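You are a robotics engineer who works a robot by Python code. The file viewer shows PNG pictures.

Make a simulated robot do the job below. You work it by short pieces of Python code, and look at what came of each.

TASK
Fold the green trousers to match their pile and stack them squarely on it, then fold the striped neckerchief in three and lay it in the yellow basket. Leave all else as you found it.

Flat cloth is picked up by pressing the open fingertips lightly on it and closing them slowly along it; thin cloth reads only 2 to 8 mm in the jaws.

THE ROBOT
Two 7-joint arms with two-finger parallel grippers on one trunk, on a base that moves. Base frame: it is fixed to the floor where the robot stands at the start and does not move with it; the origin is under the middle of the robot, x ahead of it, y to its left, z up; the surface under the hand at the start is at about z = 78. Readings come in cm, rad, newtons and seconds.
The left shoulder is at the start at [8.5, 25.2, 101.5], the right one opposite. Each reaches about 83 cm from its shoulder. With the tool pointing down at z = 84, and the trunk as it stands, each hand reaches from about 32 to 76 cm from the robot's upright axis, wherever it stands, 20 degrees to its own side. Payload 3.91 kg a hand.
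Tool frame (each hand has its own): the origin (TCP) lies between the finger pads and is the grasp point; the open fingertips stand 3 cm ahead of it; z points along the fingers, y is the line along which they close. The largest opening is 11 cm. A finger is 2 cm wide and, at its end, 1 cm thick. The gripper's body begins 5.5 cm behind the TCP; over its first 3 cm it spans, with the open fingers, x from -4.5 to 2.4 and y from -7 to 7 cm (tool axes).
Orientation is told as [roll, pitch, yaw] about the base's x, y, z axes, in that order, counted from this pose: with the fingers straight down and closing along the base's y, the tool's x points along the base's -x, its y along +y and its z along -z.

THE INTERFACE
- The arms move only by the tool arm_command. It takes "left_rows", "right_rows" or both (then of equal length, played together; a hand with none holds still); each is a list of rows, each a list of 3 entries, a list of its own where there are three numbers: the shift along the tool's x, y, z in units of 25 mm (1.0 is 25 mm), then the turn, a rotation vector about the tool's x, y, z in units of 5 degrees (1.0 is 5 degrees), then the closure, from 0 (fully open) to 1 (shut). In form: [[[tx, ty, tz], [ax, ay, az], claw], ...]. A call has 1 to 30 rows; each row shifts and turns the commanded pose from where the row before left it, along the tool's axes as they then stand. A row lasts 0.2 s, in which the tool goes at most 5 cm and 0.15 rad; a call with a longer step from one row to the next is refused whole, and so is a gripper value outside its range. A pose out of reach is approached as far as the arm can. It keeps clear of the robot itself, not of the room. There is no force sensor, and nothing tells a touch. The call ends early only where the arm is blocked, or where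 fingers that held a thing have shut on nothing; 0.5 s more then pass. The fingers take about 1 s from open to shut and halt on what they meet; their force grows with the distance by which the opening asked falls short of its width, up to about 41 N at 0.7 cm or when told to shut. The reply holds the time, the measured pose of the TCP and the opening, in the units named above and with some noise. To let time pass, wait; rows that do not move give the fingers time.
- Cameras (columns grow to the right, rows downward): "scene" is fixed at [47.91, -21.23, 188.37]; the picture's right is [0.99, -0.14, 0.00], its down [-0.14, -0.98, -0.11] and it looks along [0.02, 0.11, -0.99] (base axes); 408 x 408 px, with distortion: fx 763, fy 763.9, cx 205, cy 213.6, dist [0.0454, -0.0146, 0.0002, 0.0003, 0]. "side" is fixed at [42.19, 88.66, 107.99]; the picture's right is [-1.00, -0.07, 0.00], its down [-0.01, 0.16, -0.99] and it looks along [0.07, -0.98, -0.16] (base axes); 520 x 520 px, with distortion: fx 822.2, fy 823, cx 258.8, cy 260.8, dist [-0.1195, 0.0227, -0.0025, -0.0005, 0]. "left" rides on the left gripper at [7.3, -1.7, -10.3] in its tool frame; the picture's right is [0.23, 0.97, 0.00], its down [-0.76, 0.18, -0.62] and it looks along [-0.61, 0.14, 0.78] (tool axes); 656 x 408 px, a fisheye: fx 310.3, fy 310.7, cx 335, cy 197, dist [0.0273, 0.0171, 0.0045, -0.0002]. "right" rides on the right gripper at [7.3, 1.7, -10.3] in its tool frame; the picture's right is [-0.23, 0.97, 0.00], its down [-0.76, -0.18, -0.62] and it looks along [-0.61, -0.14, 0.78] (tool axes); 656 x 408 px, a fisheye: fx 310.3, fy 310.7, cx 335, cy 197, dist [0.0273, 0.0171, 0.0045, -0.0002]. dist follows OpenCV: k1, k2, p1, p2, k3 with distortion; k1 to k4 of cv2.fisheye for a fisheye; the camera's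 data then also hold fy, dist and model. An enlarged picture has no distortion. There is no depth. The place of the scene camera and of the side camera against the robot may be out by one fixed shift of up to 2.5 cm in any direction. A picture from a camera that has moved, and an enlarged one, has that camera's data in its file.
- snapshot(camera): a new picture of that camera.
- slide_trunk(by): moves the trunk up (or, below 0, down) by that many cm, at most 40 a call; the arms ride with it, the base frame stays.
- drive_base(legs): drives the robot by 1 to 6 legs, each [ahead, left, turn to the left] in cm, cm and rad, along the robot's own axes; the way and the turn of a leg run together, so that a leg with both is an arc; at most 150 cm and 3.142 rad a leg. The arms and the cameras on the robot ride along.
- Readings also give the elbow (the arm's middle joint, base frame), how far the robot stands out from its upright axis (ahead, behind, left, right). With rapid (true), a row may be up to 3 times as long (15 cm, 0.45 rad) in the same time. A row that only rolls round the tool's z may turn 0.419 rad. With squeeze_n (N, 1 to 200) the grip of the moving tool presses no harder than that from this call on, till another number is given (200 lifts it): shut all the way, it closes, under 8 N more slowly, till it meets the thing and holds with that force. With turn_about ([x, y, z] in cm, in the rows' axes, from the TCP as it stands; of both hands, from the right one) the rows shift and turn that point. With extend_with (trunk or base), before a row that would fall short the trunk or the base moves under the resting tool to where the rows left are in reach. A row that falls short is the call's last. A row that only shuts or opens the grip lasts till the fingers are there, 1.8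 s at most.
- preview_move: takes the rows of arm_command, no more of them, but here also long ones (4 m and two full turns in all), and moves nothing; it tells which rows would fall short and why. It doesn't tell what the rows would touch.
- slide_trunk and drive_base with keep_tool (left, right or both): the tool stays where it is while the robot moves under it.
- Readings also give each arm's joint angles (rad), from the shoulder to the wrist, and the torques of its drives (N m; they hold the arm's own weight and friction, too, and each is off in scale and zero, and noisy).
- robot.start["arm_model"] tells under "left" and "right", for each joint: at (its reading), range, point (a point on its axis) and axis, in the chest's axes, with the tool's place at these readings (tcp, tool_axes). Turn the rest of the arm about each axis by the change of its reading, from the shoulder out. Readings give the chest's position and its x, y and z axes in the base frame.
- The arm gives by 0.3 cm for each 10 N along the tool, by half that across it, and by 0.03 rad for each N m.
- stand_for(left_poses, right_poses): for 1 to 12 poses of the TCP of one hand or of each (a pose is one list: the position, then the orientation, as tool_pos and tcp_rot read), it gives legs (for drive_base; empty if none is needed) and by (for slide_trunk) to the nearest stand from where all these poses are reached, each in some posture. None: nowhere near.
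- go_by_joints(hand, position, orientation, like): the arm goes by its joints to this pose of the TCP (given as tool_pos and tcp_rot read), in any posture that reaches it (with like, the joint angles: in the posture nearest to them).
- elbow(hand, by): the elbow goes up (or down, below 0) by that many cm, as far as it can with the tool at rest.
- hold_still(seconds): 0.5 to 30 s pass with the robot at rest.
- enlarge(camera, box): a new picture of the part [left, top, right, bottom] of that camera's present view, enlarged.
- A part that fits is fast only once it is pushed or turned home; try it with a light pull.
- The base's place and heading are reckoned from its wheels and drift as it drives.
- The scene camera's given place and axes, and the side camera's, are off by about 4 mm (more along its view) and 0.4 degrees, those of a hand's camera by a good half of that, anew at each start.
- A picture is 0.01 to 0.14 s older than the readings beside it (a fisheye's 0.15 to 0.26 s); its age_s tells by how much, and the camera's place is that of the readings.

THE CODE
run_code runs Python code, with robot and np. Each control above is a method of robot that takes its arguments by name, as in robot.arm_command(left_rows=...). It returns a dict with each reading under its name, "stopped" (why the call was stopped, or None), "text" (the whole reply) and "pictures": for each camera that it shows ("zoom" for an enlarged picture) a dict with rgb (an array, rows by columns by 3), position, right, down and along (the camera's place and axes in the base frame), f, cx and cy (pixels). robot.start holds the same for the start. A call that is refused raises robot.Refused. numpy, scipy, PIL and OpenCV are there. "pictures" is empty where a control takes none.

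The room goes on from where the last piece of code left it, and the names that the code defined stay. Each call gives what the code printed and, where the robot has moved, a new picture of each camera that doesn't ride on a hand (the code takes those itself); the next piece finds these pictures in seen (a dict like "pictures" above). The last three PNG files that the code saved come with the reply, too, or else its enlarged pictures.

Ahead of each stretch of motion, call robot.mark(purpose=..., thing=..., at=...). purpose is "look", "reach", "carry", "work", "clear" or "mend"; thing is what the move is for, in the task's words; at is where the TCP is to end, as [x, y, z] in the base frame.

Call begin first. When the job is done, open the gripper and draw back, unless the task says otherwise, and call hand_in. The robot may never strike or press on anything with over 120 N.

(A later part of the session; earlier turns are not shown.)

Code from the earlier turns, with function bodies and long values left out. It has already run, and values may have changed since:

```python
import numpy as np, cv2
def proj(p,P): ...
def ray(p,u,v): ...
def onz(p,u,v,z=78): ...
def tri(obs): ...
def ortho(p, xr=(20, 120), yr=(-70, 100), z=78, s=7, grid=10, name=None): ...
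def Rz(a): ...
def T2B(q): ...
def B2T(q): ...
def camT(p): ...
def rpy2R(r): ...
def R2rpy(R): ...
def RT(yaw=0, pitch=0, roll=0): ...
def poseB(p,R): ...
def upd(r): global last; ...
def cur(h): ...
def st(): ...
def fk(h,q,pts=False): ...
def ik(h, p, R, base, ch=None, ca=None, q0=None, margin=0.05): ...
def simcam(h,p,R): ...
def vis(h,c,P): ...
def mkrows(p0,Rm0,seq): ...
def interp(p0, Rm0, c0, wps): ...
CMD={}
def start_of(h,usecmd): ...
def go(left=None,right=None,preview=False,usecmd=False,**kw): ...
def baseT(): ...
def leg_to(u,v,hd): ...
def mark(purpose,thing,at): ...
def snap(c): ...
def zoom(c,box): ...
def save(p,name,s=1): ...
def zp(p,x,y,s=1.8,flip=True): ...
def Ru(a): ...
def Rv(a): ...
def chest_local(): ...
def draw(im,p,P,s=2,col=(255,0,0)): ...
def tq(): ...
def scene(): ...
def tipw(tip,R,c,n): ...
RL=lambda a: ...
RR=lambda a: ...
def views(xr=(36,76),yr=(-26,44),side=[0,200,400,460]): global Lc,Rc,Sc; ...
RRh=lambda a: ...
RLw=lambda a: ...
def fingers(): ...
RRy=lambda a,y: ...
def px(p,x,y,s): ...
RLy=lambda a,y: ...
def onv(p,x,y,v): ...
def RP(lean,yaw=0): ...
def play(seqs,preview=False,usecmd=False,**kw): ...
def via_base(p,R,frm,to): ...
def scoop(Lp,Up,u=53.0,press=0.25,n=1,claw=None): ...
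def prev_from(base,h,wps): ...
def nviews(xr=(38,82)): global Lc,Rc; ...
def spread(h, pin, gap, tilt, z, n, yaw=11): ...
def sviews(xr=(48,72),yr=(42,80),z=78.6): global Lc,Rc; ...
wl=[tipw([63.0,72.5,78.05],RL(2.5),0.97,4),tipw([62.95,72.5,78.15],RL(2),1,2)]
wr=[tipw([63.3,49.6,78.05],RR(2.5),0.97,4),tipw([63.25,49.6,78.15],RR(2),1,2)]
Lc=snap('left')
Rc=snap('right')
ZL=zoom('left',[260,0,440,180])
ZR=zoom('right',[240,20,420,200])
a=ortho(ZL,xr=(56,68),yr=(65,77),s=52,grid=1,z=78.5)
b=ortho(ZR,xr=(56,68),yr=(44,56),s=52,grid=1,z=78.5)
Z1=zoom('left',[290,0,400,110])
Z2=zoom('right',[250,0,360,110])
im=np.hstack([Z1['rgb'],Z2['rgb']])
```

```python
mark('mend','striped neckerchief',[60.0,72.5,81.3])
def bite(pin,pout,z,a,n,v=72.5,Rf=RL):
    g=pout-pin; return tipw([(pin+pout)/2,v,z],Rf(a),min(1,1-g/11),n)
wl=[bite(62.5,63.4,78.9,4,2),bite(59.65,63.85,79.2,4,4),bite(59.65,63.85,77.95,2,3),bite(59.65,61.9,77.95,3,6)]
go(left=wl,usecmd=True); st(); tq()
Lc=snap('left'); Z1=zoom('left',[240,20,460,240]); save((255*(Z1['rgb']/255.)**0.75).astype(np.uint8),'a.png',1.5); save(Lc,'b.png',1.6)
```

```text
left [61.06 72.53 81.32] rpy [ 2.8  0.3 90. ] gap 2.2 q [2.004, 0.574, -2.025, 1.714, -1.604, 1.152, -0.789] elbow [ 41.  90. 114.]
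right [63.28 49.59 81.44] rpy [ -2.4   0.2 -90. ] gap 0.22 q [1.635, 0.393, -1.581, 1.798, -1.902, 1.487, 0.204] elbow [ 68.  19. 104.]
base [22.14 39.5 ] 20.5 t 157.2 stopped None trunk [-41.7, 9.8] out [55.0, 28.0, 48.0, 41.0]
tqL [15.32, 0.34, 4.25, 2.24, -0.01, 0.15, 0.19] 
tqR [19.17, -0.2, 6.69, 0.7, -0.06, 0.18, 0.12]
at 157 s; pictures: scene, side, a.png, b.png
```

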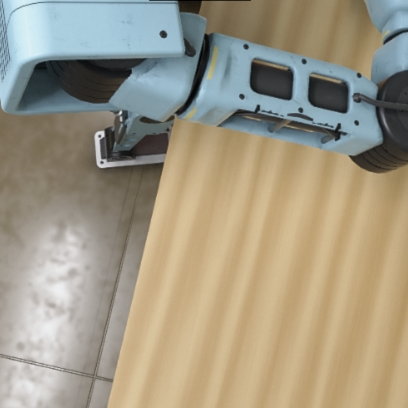

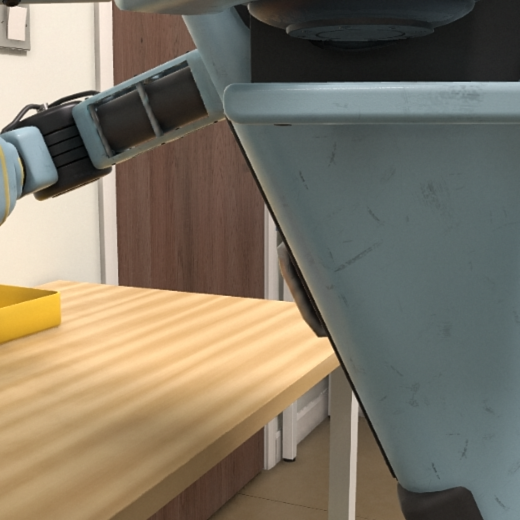

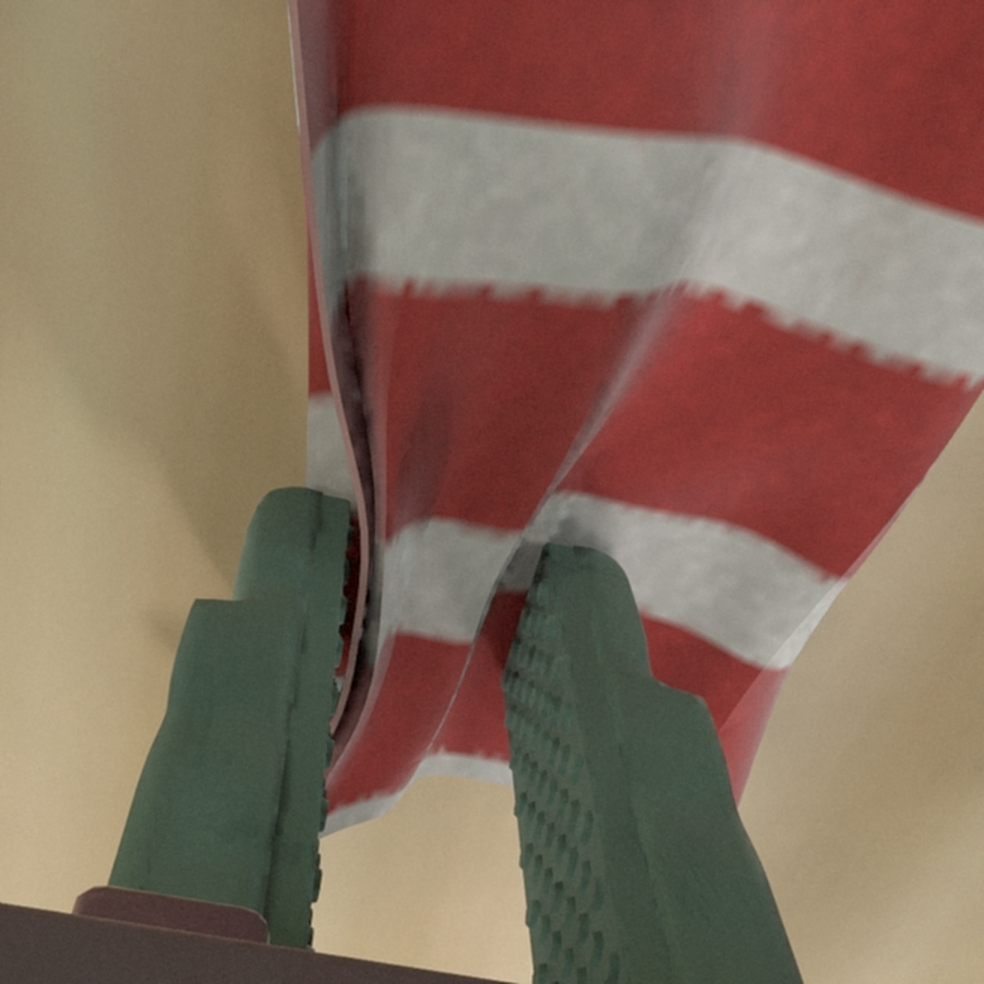

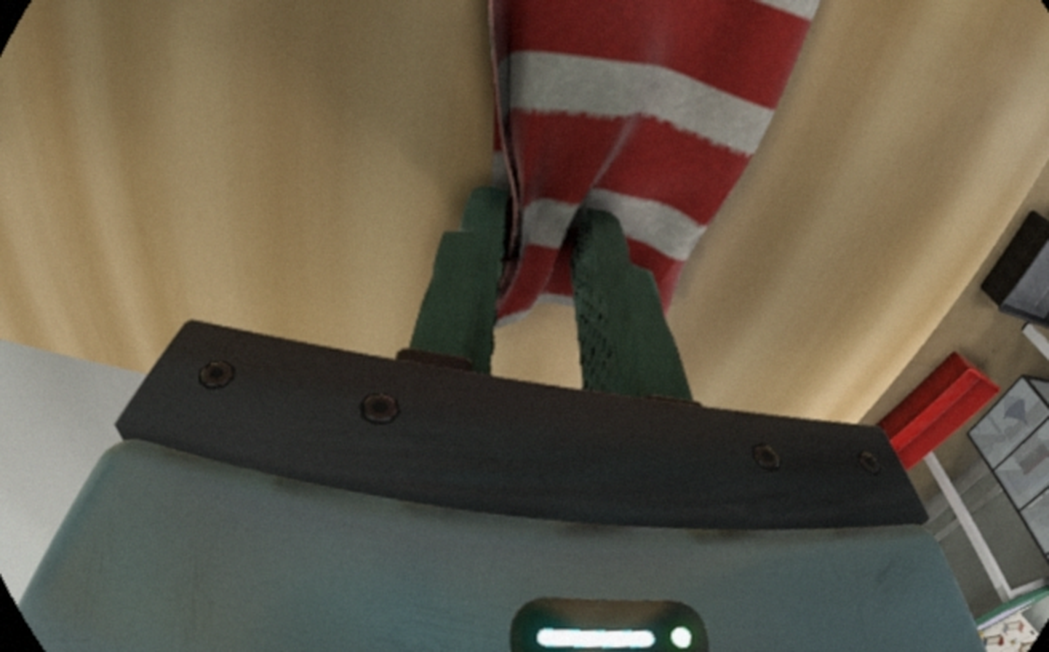

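```python
wl=[bite(59.7,60.0,77.98,5,5),bite(59.85,59.85,78.15,5,2)]
go(left=wl,usecmd=True); st()
Lc=snap('left'); Z1=zoom('left',[240,20,460,240]); save((255*(Z1['rgb']/255.)**0.75).astype(np.uint8),'a.png',1.5); Rc=snap('right'); save(np.vstack([Lc['rgb'],Rc['rgb']]),'b.png',1.6)
```

```text
left [60.09 72.49 81.35] rpy [ 5.   0.  89.9] gap 0.31 q [2.005, 0.578, -2.026, 1.726, -1.585, 1.18, -0.789] elbow [ 41.  90. 114.]
right [63.29 49.6  81.44] rpy [ -2.5   0.2 -90. ] gap 0.22 q [1.635, 0.393, -1.581, 1.798, -1.902, 1.487, 0.204] elbow [ 68.  19. 104.]
base [22.14 39.5 ] 20.5 t 160.4 stopped None trunk [-41.7, 9.8] out [54.0, 28.0, 49.0, 41.0]
at 161 s; pictures: scene, side, a.png, b.png
```

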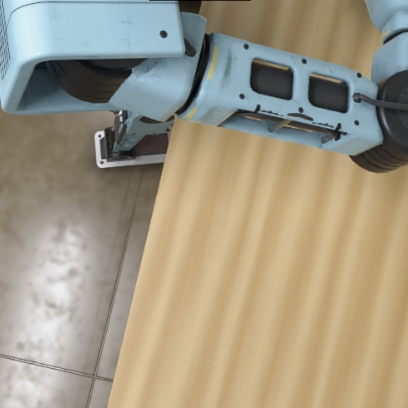

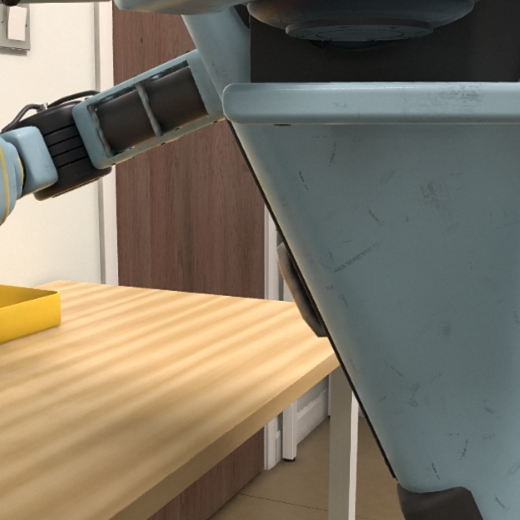

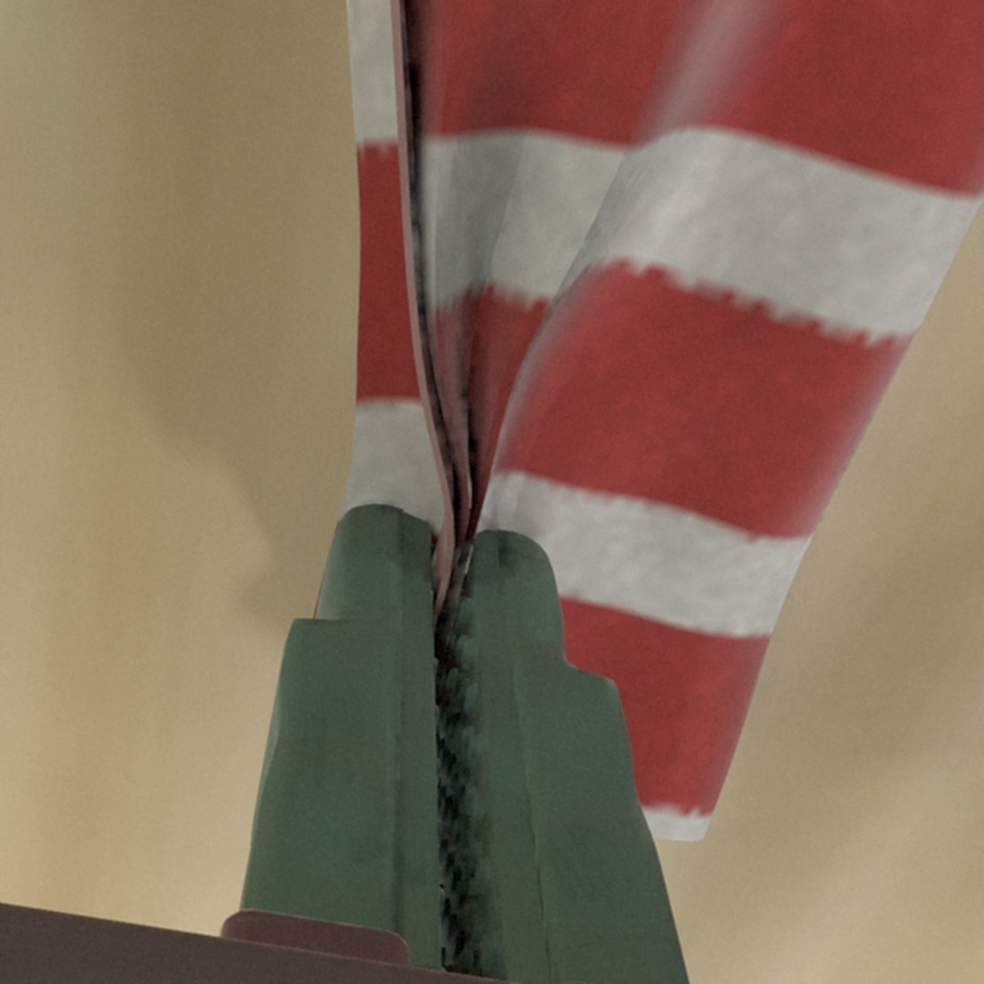

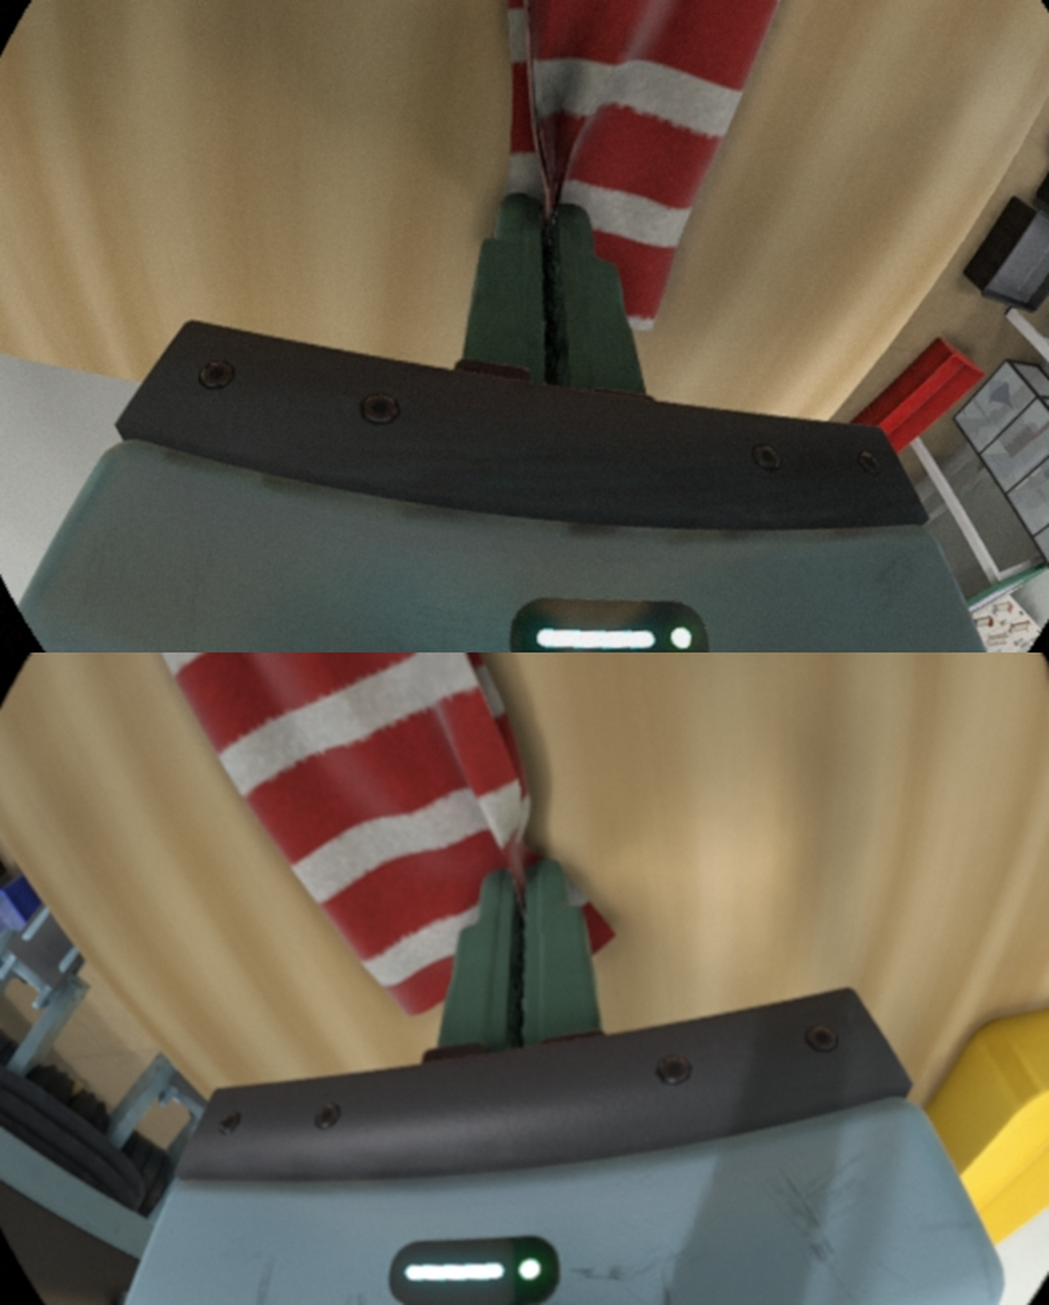

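```python
mark('carry','striped neckerchief',[92,19.6,82])
wl=[tipw([59.85,72.5,80.3],RL(5),1,4)]; wr=[tipw([63.0,49.6,80.6],RR(3),1,4)]
go(left=wl,right=wr,usecmd=True); st()
Z1=zoom('left',[240,20,460,240]); Z2=zoom('right',[210,20,430,240]); save((255*(np.hstack([Z1['rgb'],Z2['rgb']])/255.)**0.75).astype(np.uint8),'a.png')
Lc=snap('left'); Rc=snap('right'); save(np.vstack([Lc['rgb'],Rc['rgb']]),'b.png',1.6)
```

```text
left [60.08 72.49 83.44] rpy [ 5.  -0.1 89.9] gap 0.31 q [2.04, 0.593, -2.007, 1.756, -1.56, 1.216, -0.785] elbow [ 40.  91. 115.]
right [63.07 49.51 83.73] rpy [ -2.9   0.1 -90.1] gap 0.22 q [1.665, 0.4, -1.553, 1.831, -1.859, 1.527, 0.22] elbow [ 68.  19. 105.]
base [22.14 39.5 ] 20.5 t 162.4 stopped None trunk [-41.7, 9.8] out [54.0, 28.0, 49.0, 41.0]
at 162 s; pictures: scene, side, a.png, b.png
```

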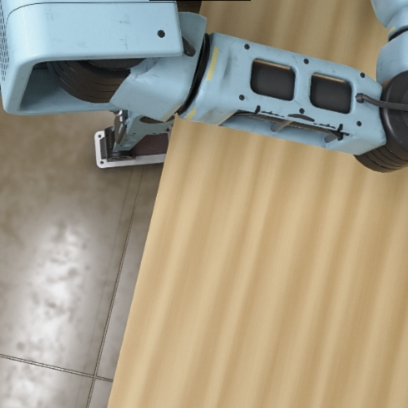

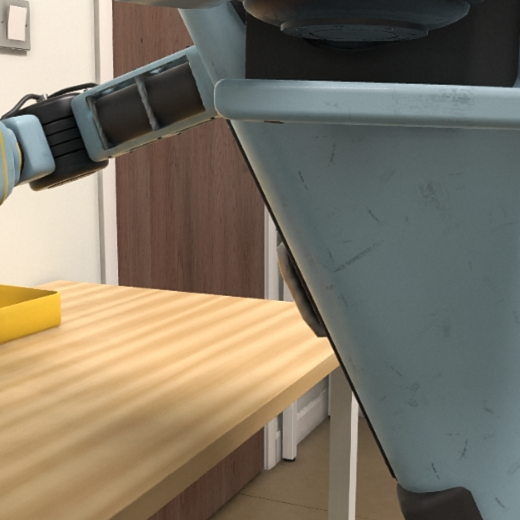

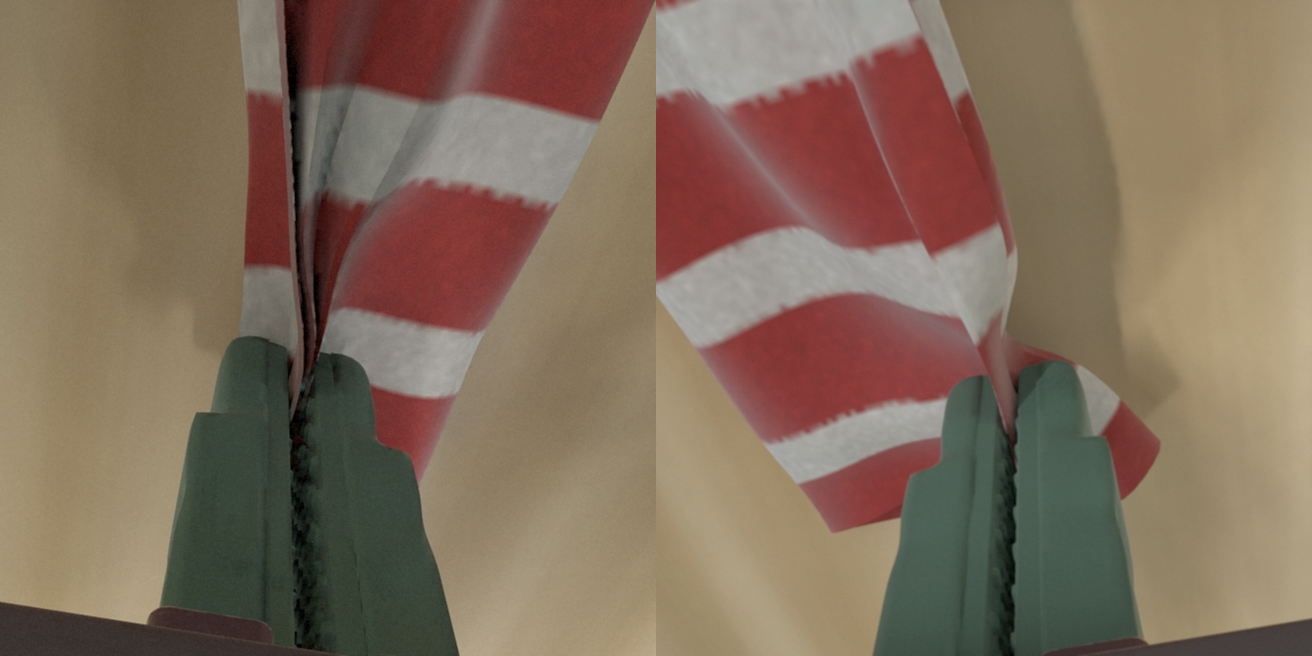

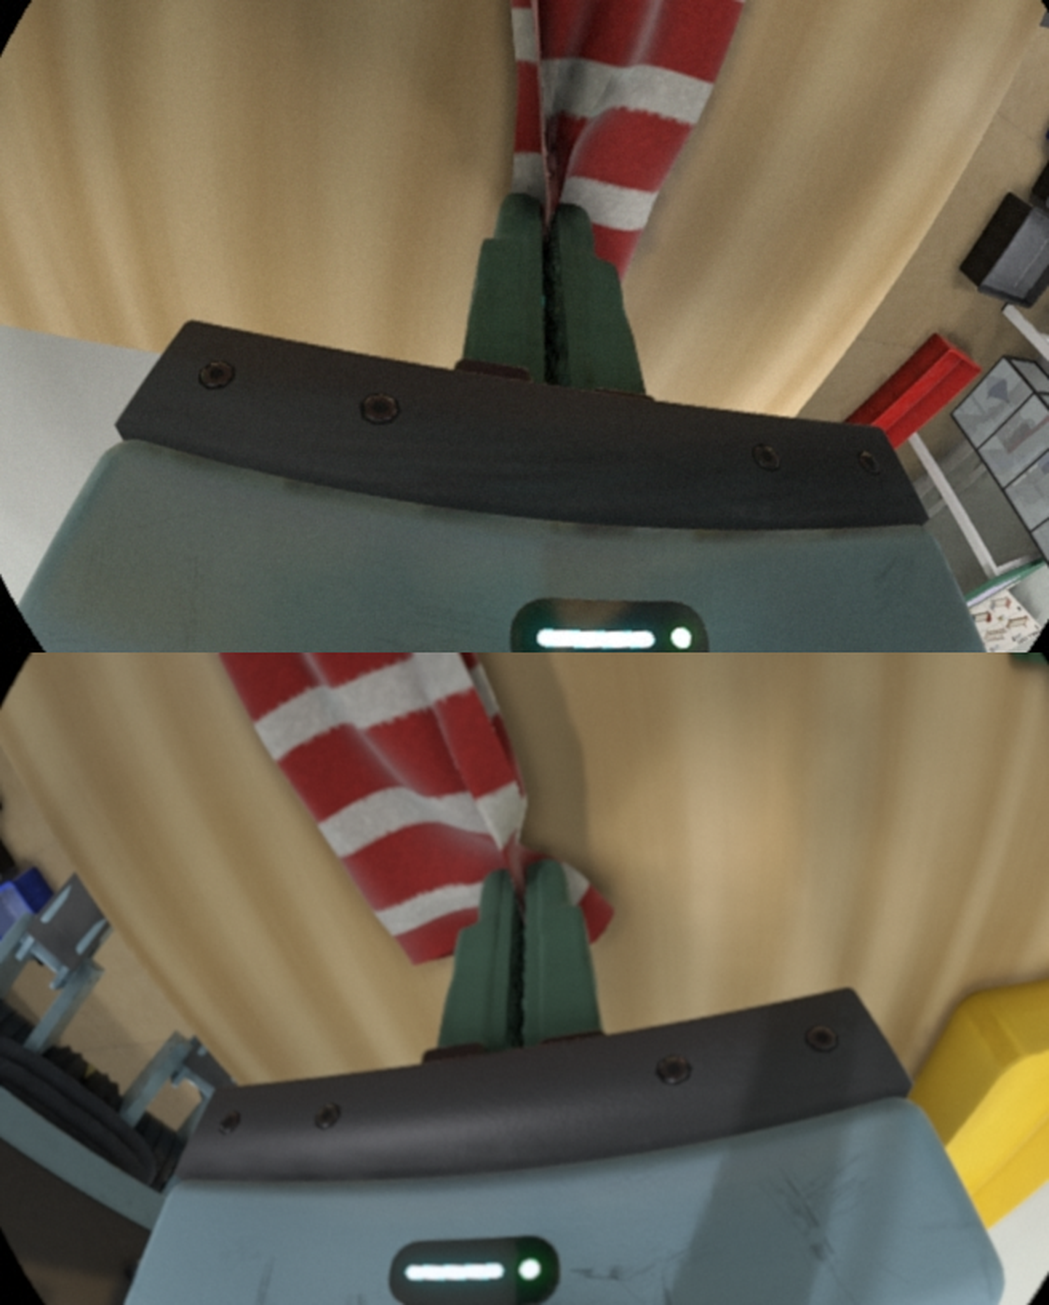

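```python
wl=[tipw([59.6,72.5,84],RL(4),1,3),tipw([60.3,72.5,91.0],RL(0),1,6)]; wr=[tipw([61.4,49.55,85.5],RR(2),1,3),tipw([61.1,49.5,93.7],RR(0),1,6)]
go(left=wl,right=wr,usecmd=True); st()
Lc=snap('left'); Rc=snap('right'); save(np.vstack([Lc['rgb'],Rc['rgb']]),'b.png',1.6)
for base in [(26,19.6,0),(27.5,19.6,0),(27.5,18,0),(27.5,22,0)]:
    pl=[tipw([75,33,91],RL(0),1,1),tipw([87,31.7,90],RL(0),1,1),tipw([87,31.7,83],RL(0),1,1),tipw([89.8,31.7,78.5],RL(4),1,1),tipw([92,31.7,78.5],RL(2),0.6,1),tipw([95,31.7,79.5],RL(0),0.6,1)]
    pr=[tipw([72,10,93],RR(0),1,1),tipw([87.5,8.8,93],RR(0),1,1),tipw([87.5,8.8,86],RR(0),1,1),tipw([92.8,8.8,78.5],RR(3),1,1),tipw([94,8.8,78.5],RR(2),0.8,1),tipw([95.5,8.8,79.5],RR(0),0.8,1)]
    print(base); print('  ',prev_from(base,'left',pl)[:400]); print('  ',prev_from(base,'right',pr)[:400])
save(ortho(Rc,xr=(70,110),yr=(-5,55),s=16,grid=5,z=78.3),'a.png')
```

```text
left [60.26 72.51 94.16] rpy [ 0.4 -0.2 89.9] gap 0.31 q [2.217, 0.675, -1.911, 1.888, -1.473, 1.332, -0.756] elbow [ 38.  92. 120.]
right [61.06 49.38 96.77] rpy [ -0.2   0.  -90. ] gap 0.22 q [1.852, 0.382, -1.398, 1.986, -1.655, 1.731, 0.372] elbow [ 69.  20. 111.]
base [22.14 39.5 ] 20.5 t 164.6 stopped None trunk [-41.7, 9.8] out [54.0, 28.0, 51.0, 41.0]
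(26, 19.6, 0)
   left hand would fall short: row 6 (row 6: the arm is stretched; short by 2.8 cm and 0.035 rad; the last pose is in reach with the trunk moved by -5.0 cm; with extend_with the robot looks for a place from which the rows are in reach)
   right hand would fall short: row 4, 5, 6 (row 4: the arm is stretched; short by 1.6 cm and 0.017 rad; the last pose is in reach with the trunk moved by -10.0 cm; with extend_with the robot looks for a place from which the rows are in reach)
(27.5, 19.6, 0)
   left hand would fall short: row 6 (row 6: the arm is stretched; short by 0.5 cm and 0.0 rad; the last pose is in reach with the trunk moved by -5.0 cm; with extend_with the robot looks for a place from which the rows are in reach)
   right hand would fall short: row 5, 6 (row 5: the arm is stretched; short by 1.1 cm and 0.017 rad; the last pose is in reach with the trunk moved by -5.0 cm; with extend_with the robot looks for a place from which the rows are in reach)
(27.5, 18, 0)
   every row is in reach
   right hand would fall short: row 4, 5, 6 (row 4: the arm is stretched; short by 0.3 cm and 0.0 rad; the last pose is in reach with the trunk moved by -5.0 cm; with extend_with the robot looks for a place from which the rows are in reach)
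(27.5, 22, 0)
   left hand would fall short: row 6 (row 6: the arm is stretched; short by 1.4 cm and 0.017 rad; the last pose is in reach with the trunk moved by -5.0 cm; with extend_with the robot looks for a place from which the rows are in reach)
   right hand would fall short: row 6 (row 6: the arm is stretched; short by 1.8 cm and 0.035 rad; the last pose is in reach with the trunk moved by -5.0 cm; with extend_with the robot looks for a place from which the rows are in reach)
at 165 s; pictures: scene, side, b.png, a.png
```

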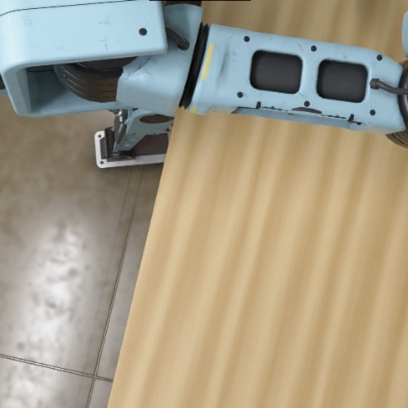

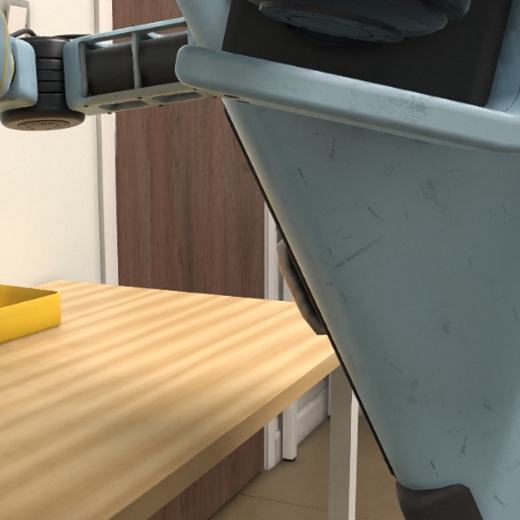

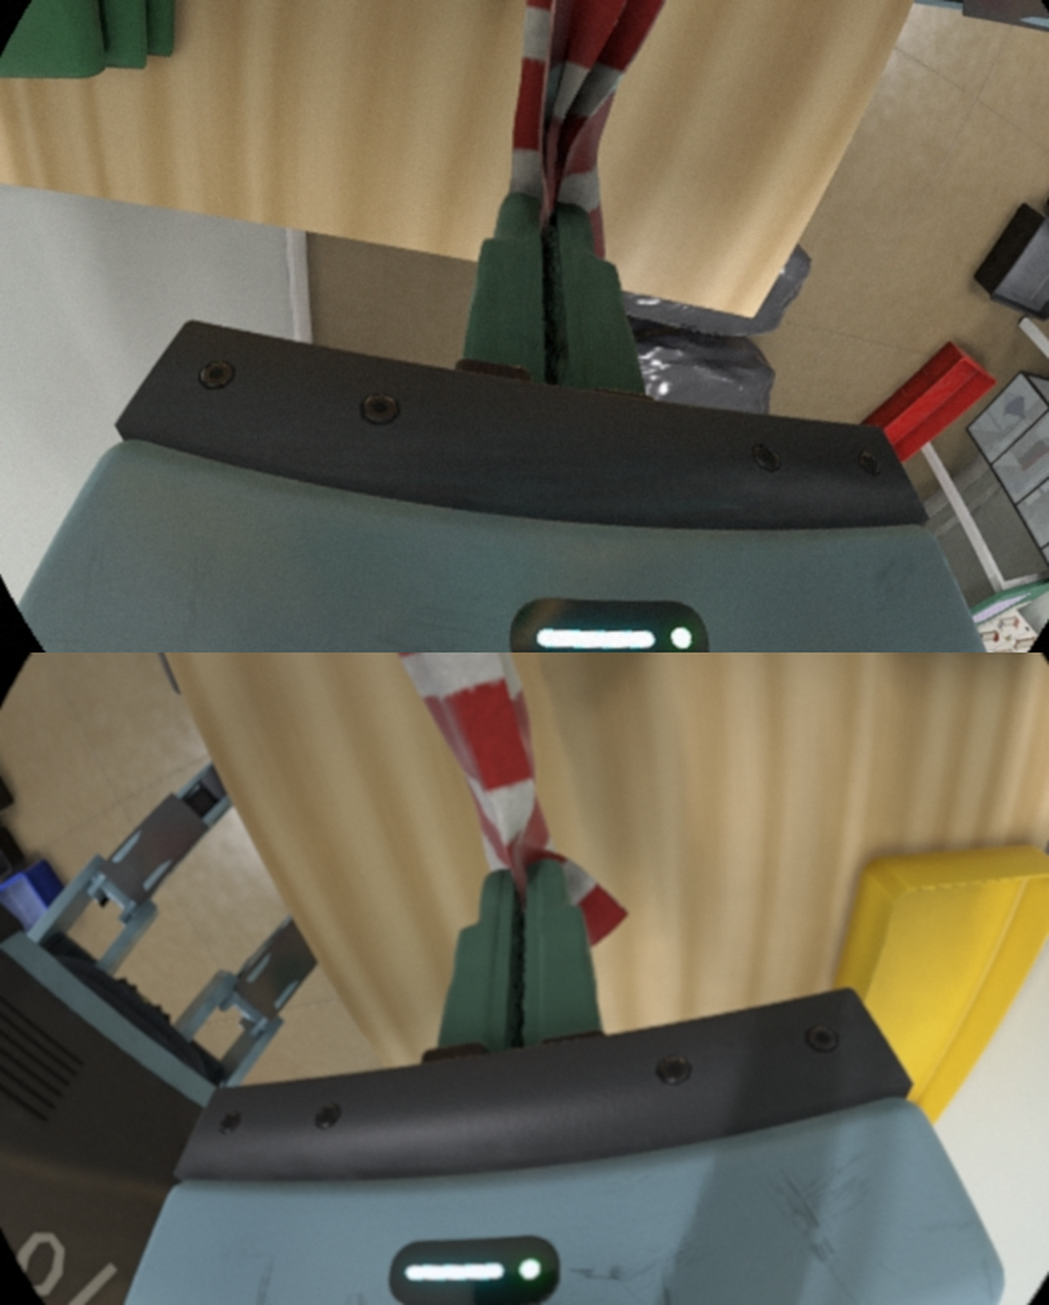

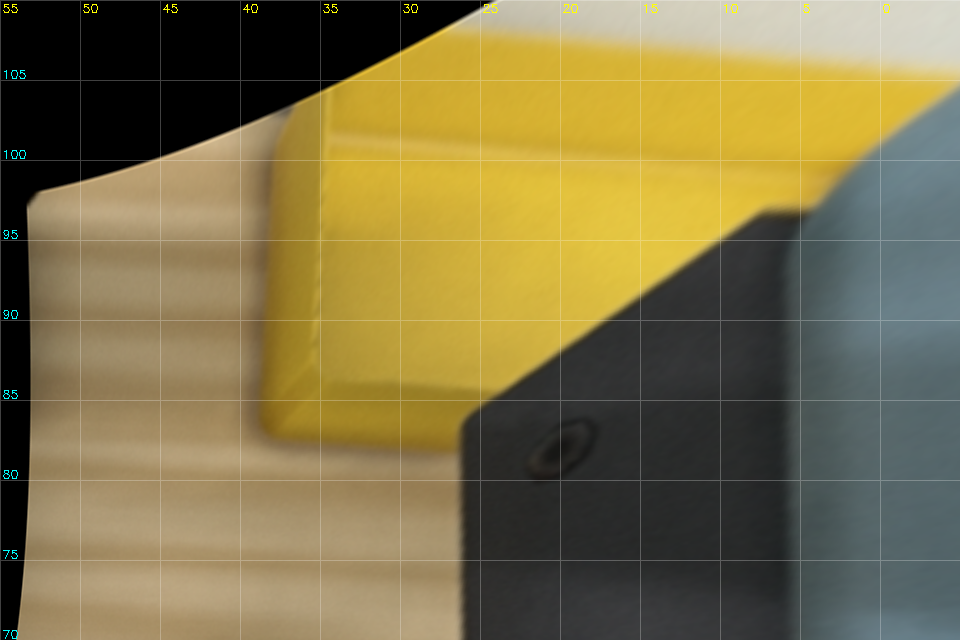

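```python
lg=leg_to(26.5,19.6,0); print(lg)
upd(robot.drive_base(legs=[lg])); CMD.clear(); st()
Lc=snap('left'); Rc=snap('right'); save(np.vstack([Lc['rgb'],Rc['rgb']]),'b.png',1.6)
Sc=scene(); save(ortho(Sc,xr=(40,90),yr=(-20,45),s=14,grid=5,z=80),'a.png')
```

```text
[0.7516048353831553, -20.462615797914676, -0.3578298626428829]
left [73.86 37.28 94.15] rpy [-0.2  0.1 70.6] gap 0.28 q [2.217, 0.684, -1.909, 1.899, -1.482, 1.321, -0.752] elbow [ 59.  63. 120.]
right [66.93 15.2  96.76] rpy [  -0.2    0.  -109.5] gap 0.22 q [1.85, 0.382, -1.4, 1.984, -1.656, 1.73, 0.372] elbow [ 65. -15. 111.]
base [27.18 19.02] 1.25 t 167.6 stopped None trunk [-41.8, 9.7] out [54.0, 28.0, 51.0, 41.0]
at 168 s; pictures: scene, side, b.png, a.png
```

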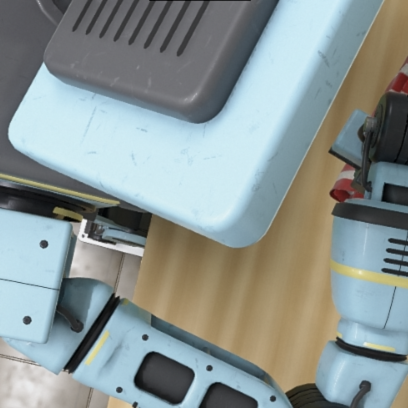

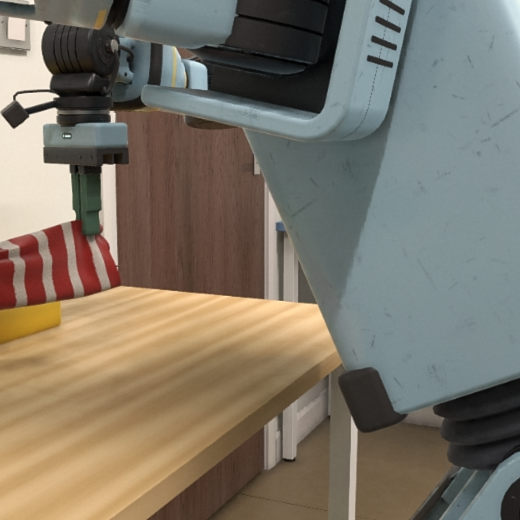

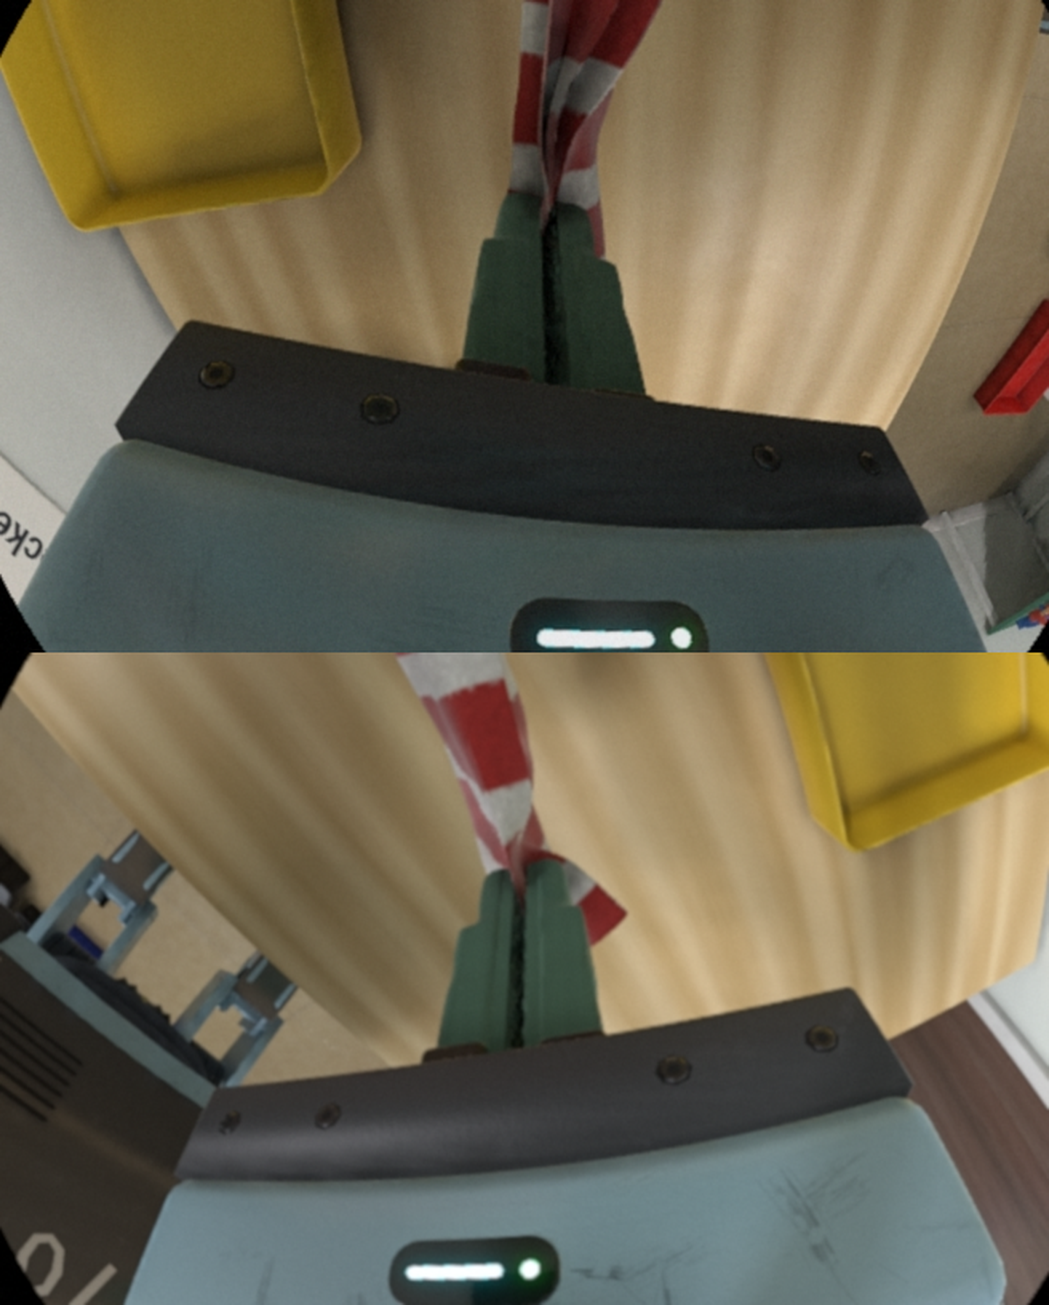

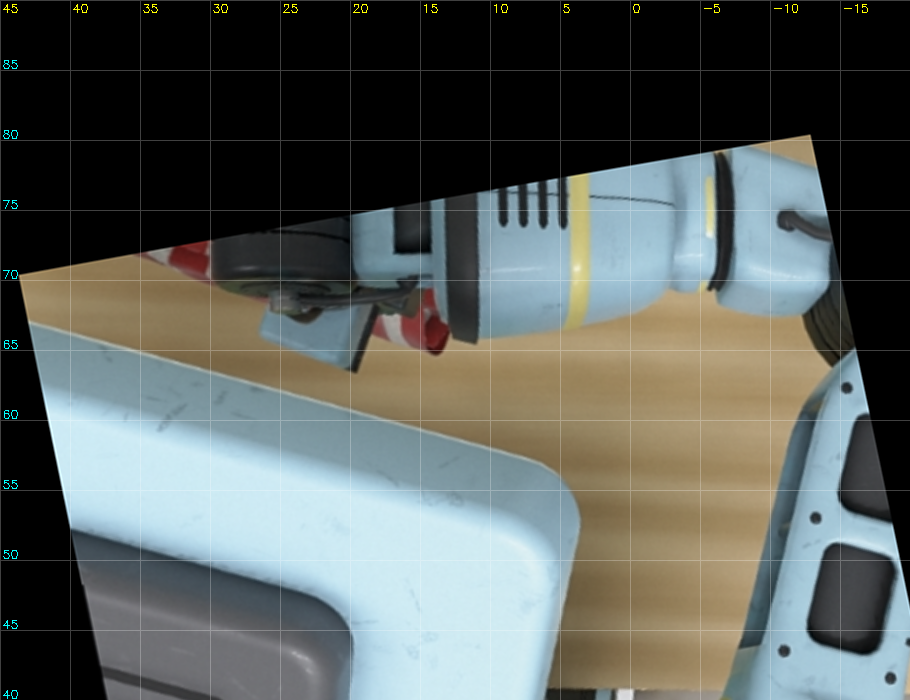

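```python
print('rim far-left',np.round(onz(Lc,78/1.6,227/1.6,83.3),1),'rim near-left',np.round(onz(Lc,324/1.6,192/1.6,83.3),1),'floor far-left',np.round(onz(Lc,113/1.6,194/1.6,78.4),1),'foot near-left',np.round(onz(Lc,361/1.6,148/1.6,78.1),1))
print('rim near-right',np.round(onz(Rc,853/1.6,(849-653)/1.6,83.3),1),'floor far-right',np.round(onz(Rc,1027/1.6,(733-653)/1.6,78.4),1),'foot near-right',np.round(onz(Rc,815/1.6,(820-653)/1.6,78.1),1))
a=ortho(Lc,xr=(76,110),yr=(18,46),s=20,grid=2,z=78.3); b=ortho(Rc,xr=(76,110),yr=(-10,18),s=20,grid=2,z=78.3); save(np.hstack([a,b]),'a.png')
a=ortho(Lc,xr=(76,110),yr=(18,46),s=20,grid=2,z=83.3); b=ortho(Rc,xr=(76,110),yr=(-10,18),s=20,grid=2,z=83.3); save(np.hstack([a,b]),'b.png')
Zs=zoom('side',[0,190,150,340]); save(Zs,'c.png',1.5)
```

```text
rim far-left [102.6  36.5  83.3] rim near-left [84.3 37.8 83.3] floor far-left [103.7  36.4  78.4] foot near-left [84.  37.5 78.1]
rim near-right [80.9  3.2 83.3] floor far-right [100.    1.6  78.4] foot near-right [80.9  2.8 78.1]
at 168 s; pictures: a.png, b.png, c.png
```

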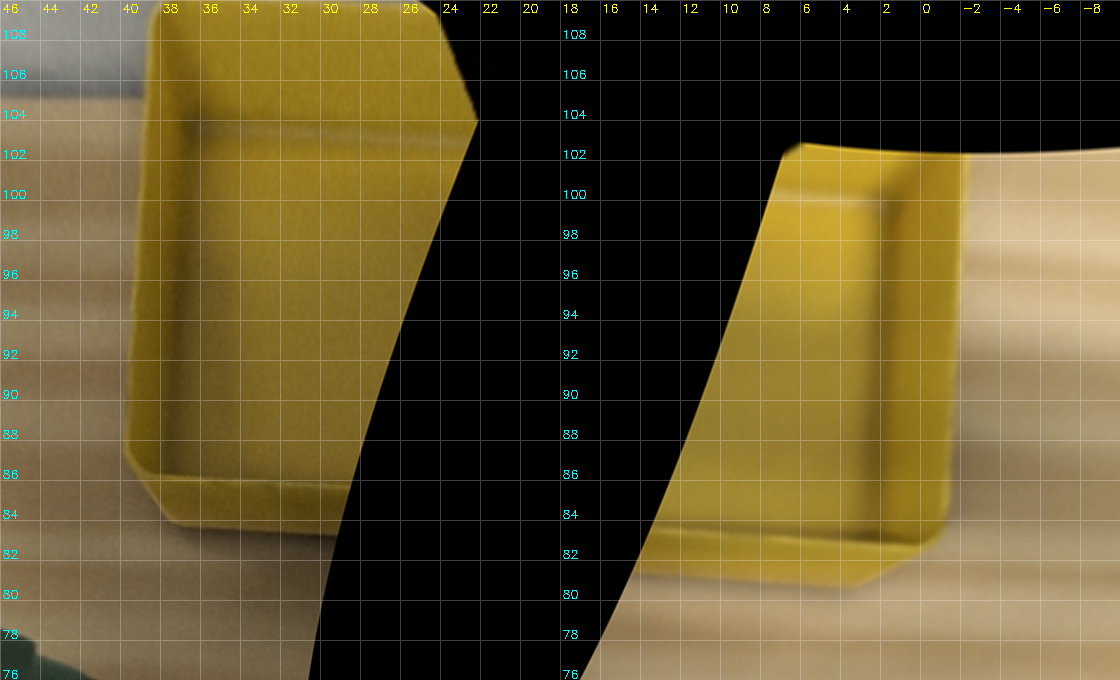

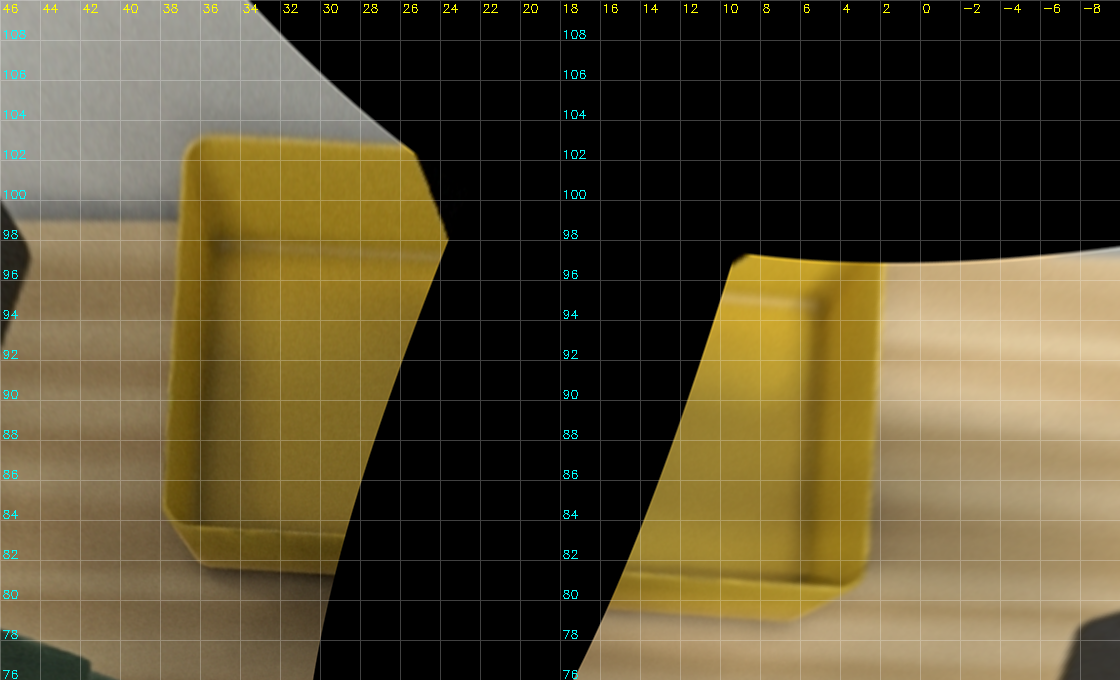

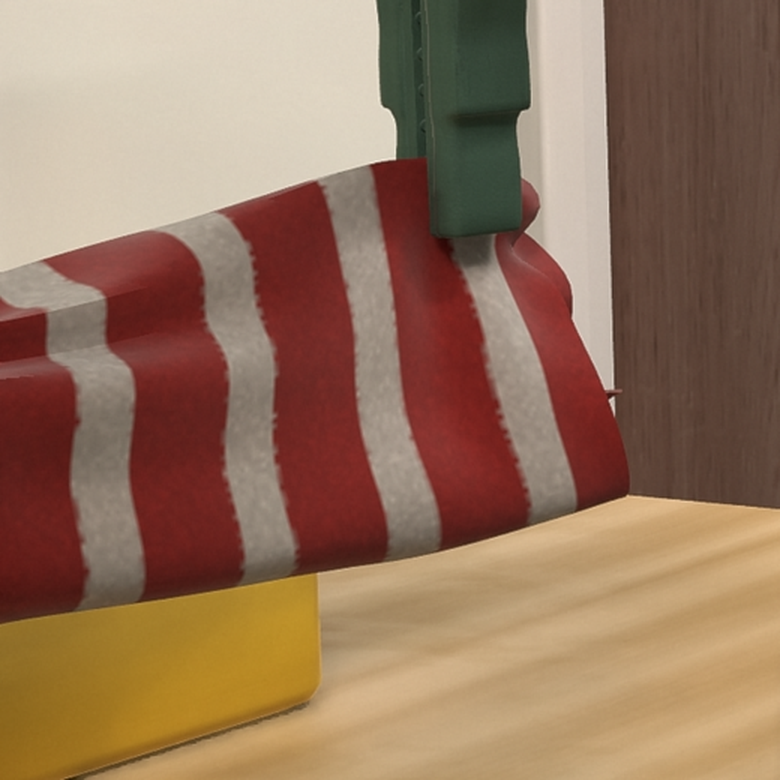

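```python
BY=-3.7; BC=np.array([91.9,19.7,0]); MB=Rz(np.radians(BY))
def bk(h,a,b,z,lean,c,n): return tipw(BC+MB@[a,b,z],MB@(RL(lean) if h=='left' else RR(lean)),c,n)
wl=[bk('left',-5.6,12.05,91.1,0,1,12)]; wr=[bk('right',-4.9,-10.95,93.7,0,1,12)]
mark('carry','striped neckerchief',[92,19.7,81.5])
go(left=wl,right=wr); st()
Lc=snap('left'); Rc=snap('right'); save(np.vstack([Lc['rgb'],Rc['rgb']]),'b.png',1.6)
```

```text
left [86.98 32.12 94.08] rpy [-0.2 -0.1 86.1] gap 0.31 q [2.11, 0.323, -1.84, 1.208, -1.395, 1.388, -0.801] elbow [ 64.  53. 118.]
right [86.3   9.14 96.75] rpy [  0.1   0.  -93.7] gap 0.22 q [1.911, 0.33, -1.401, 1.255, -1.702, 1.672, -0.579] elbow [ 66. -14. 113.]
base [27.18 19.01] 1.25 t 170.7 stopped None trunk [-41.8, 9.7] out [66.0, 28.0, 40.0, 40.0]
at 171 s; pictures: scene, side, b.png
```

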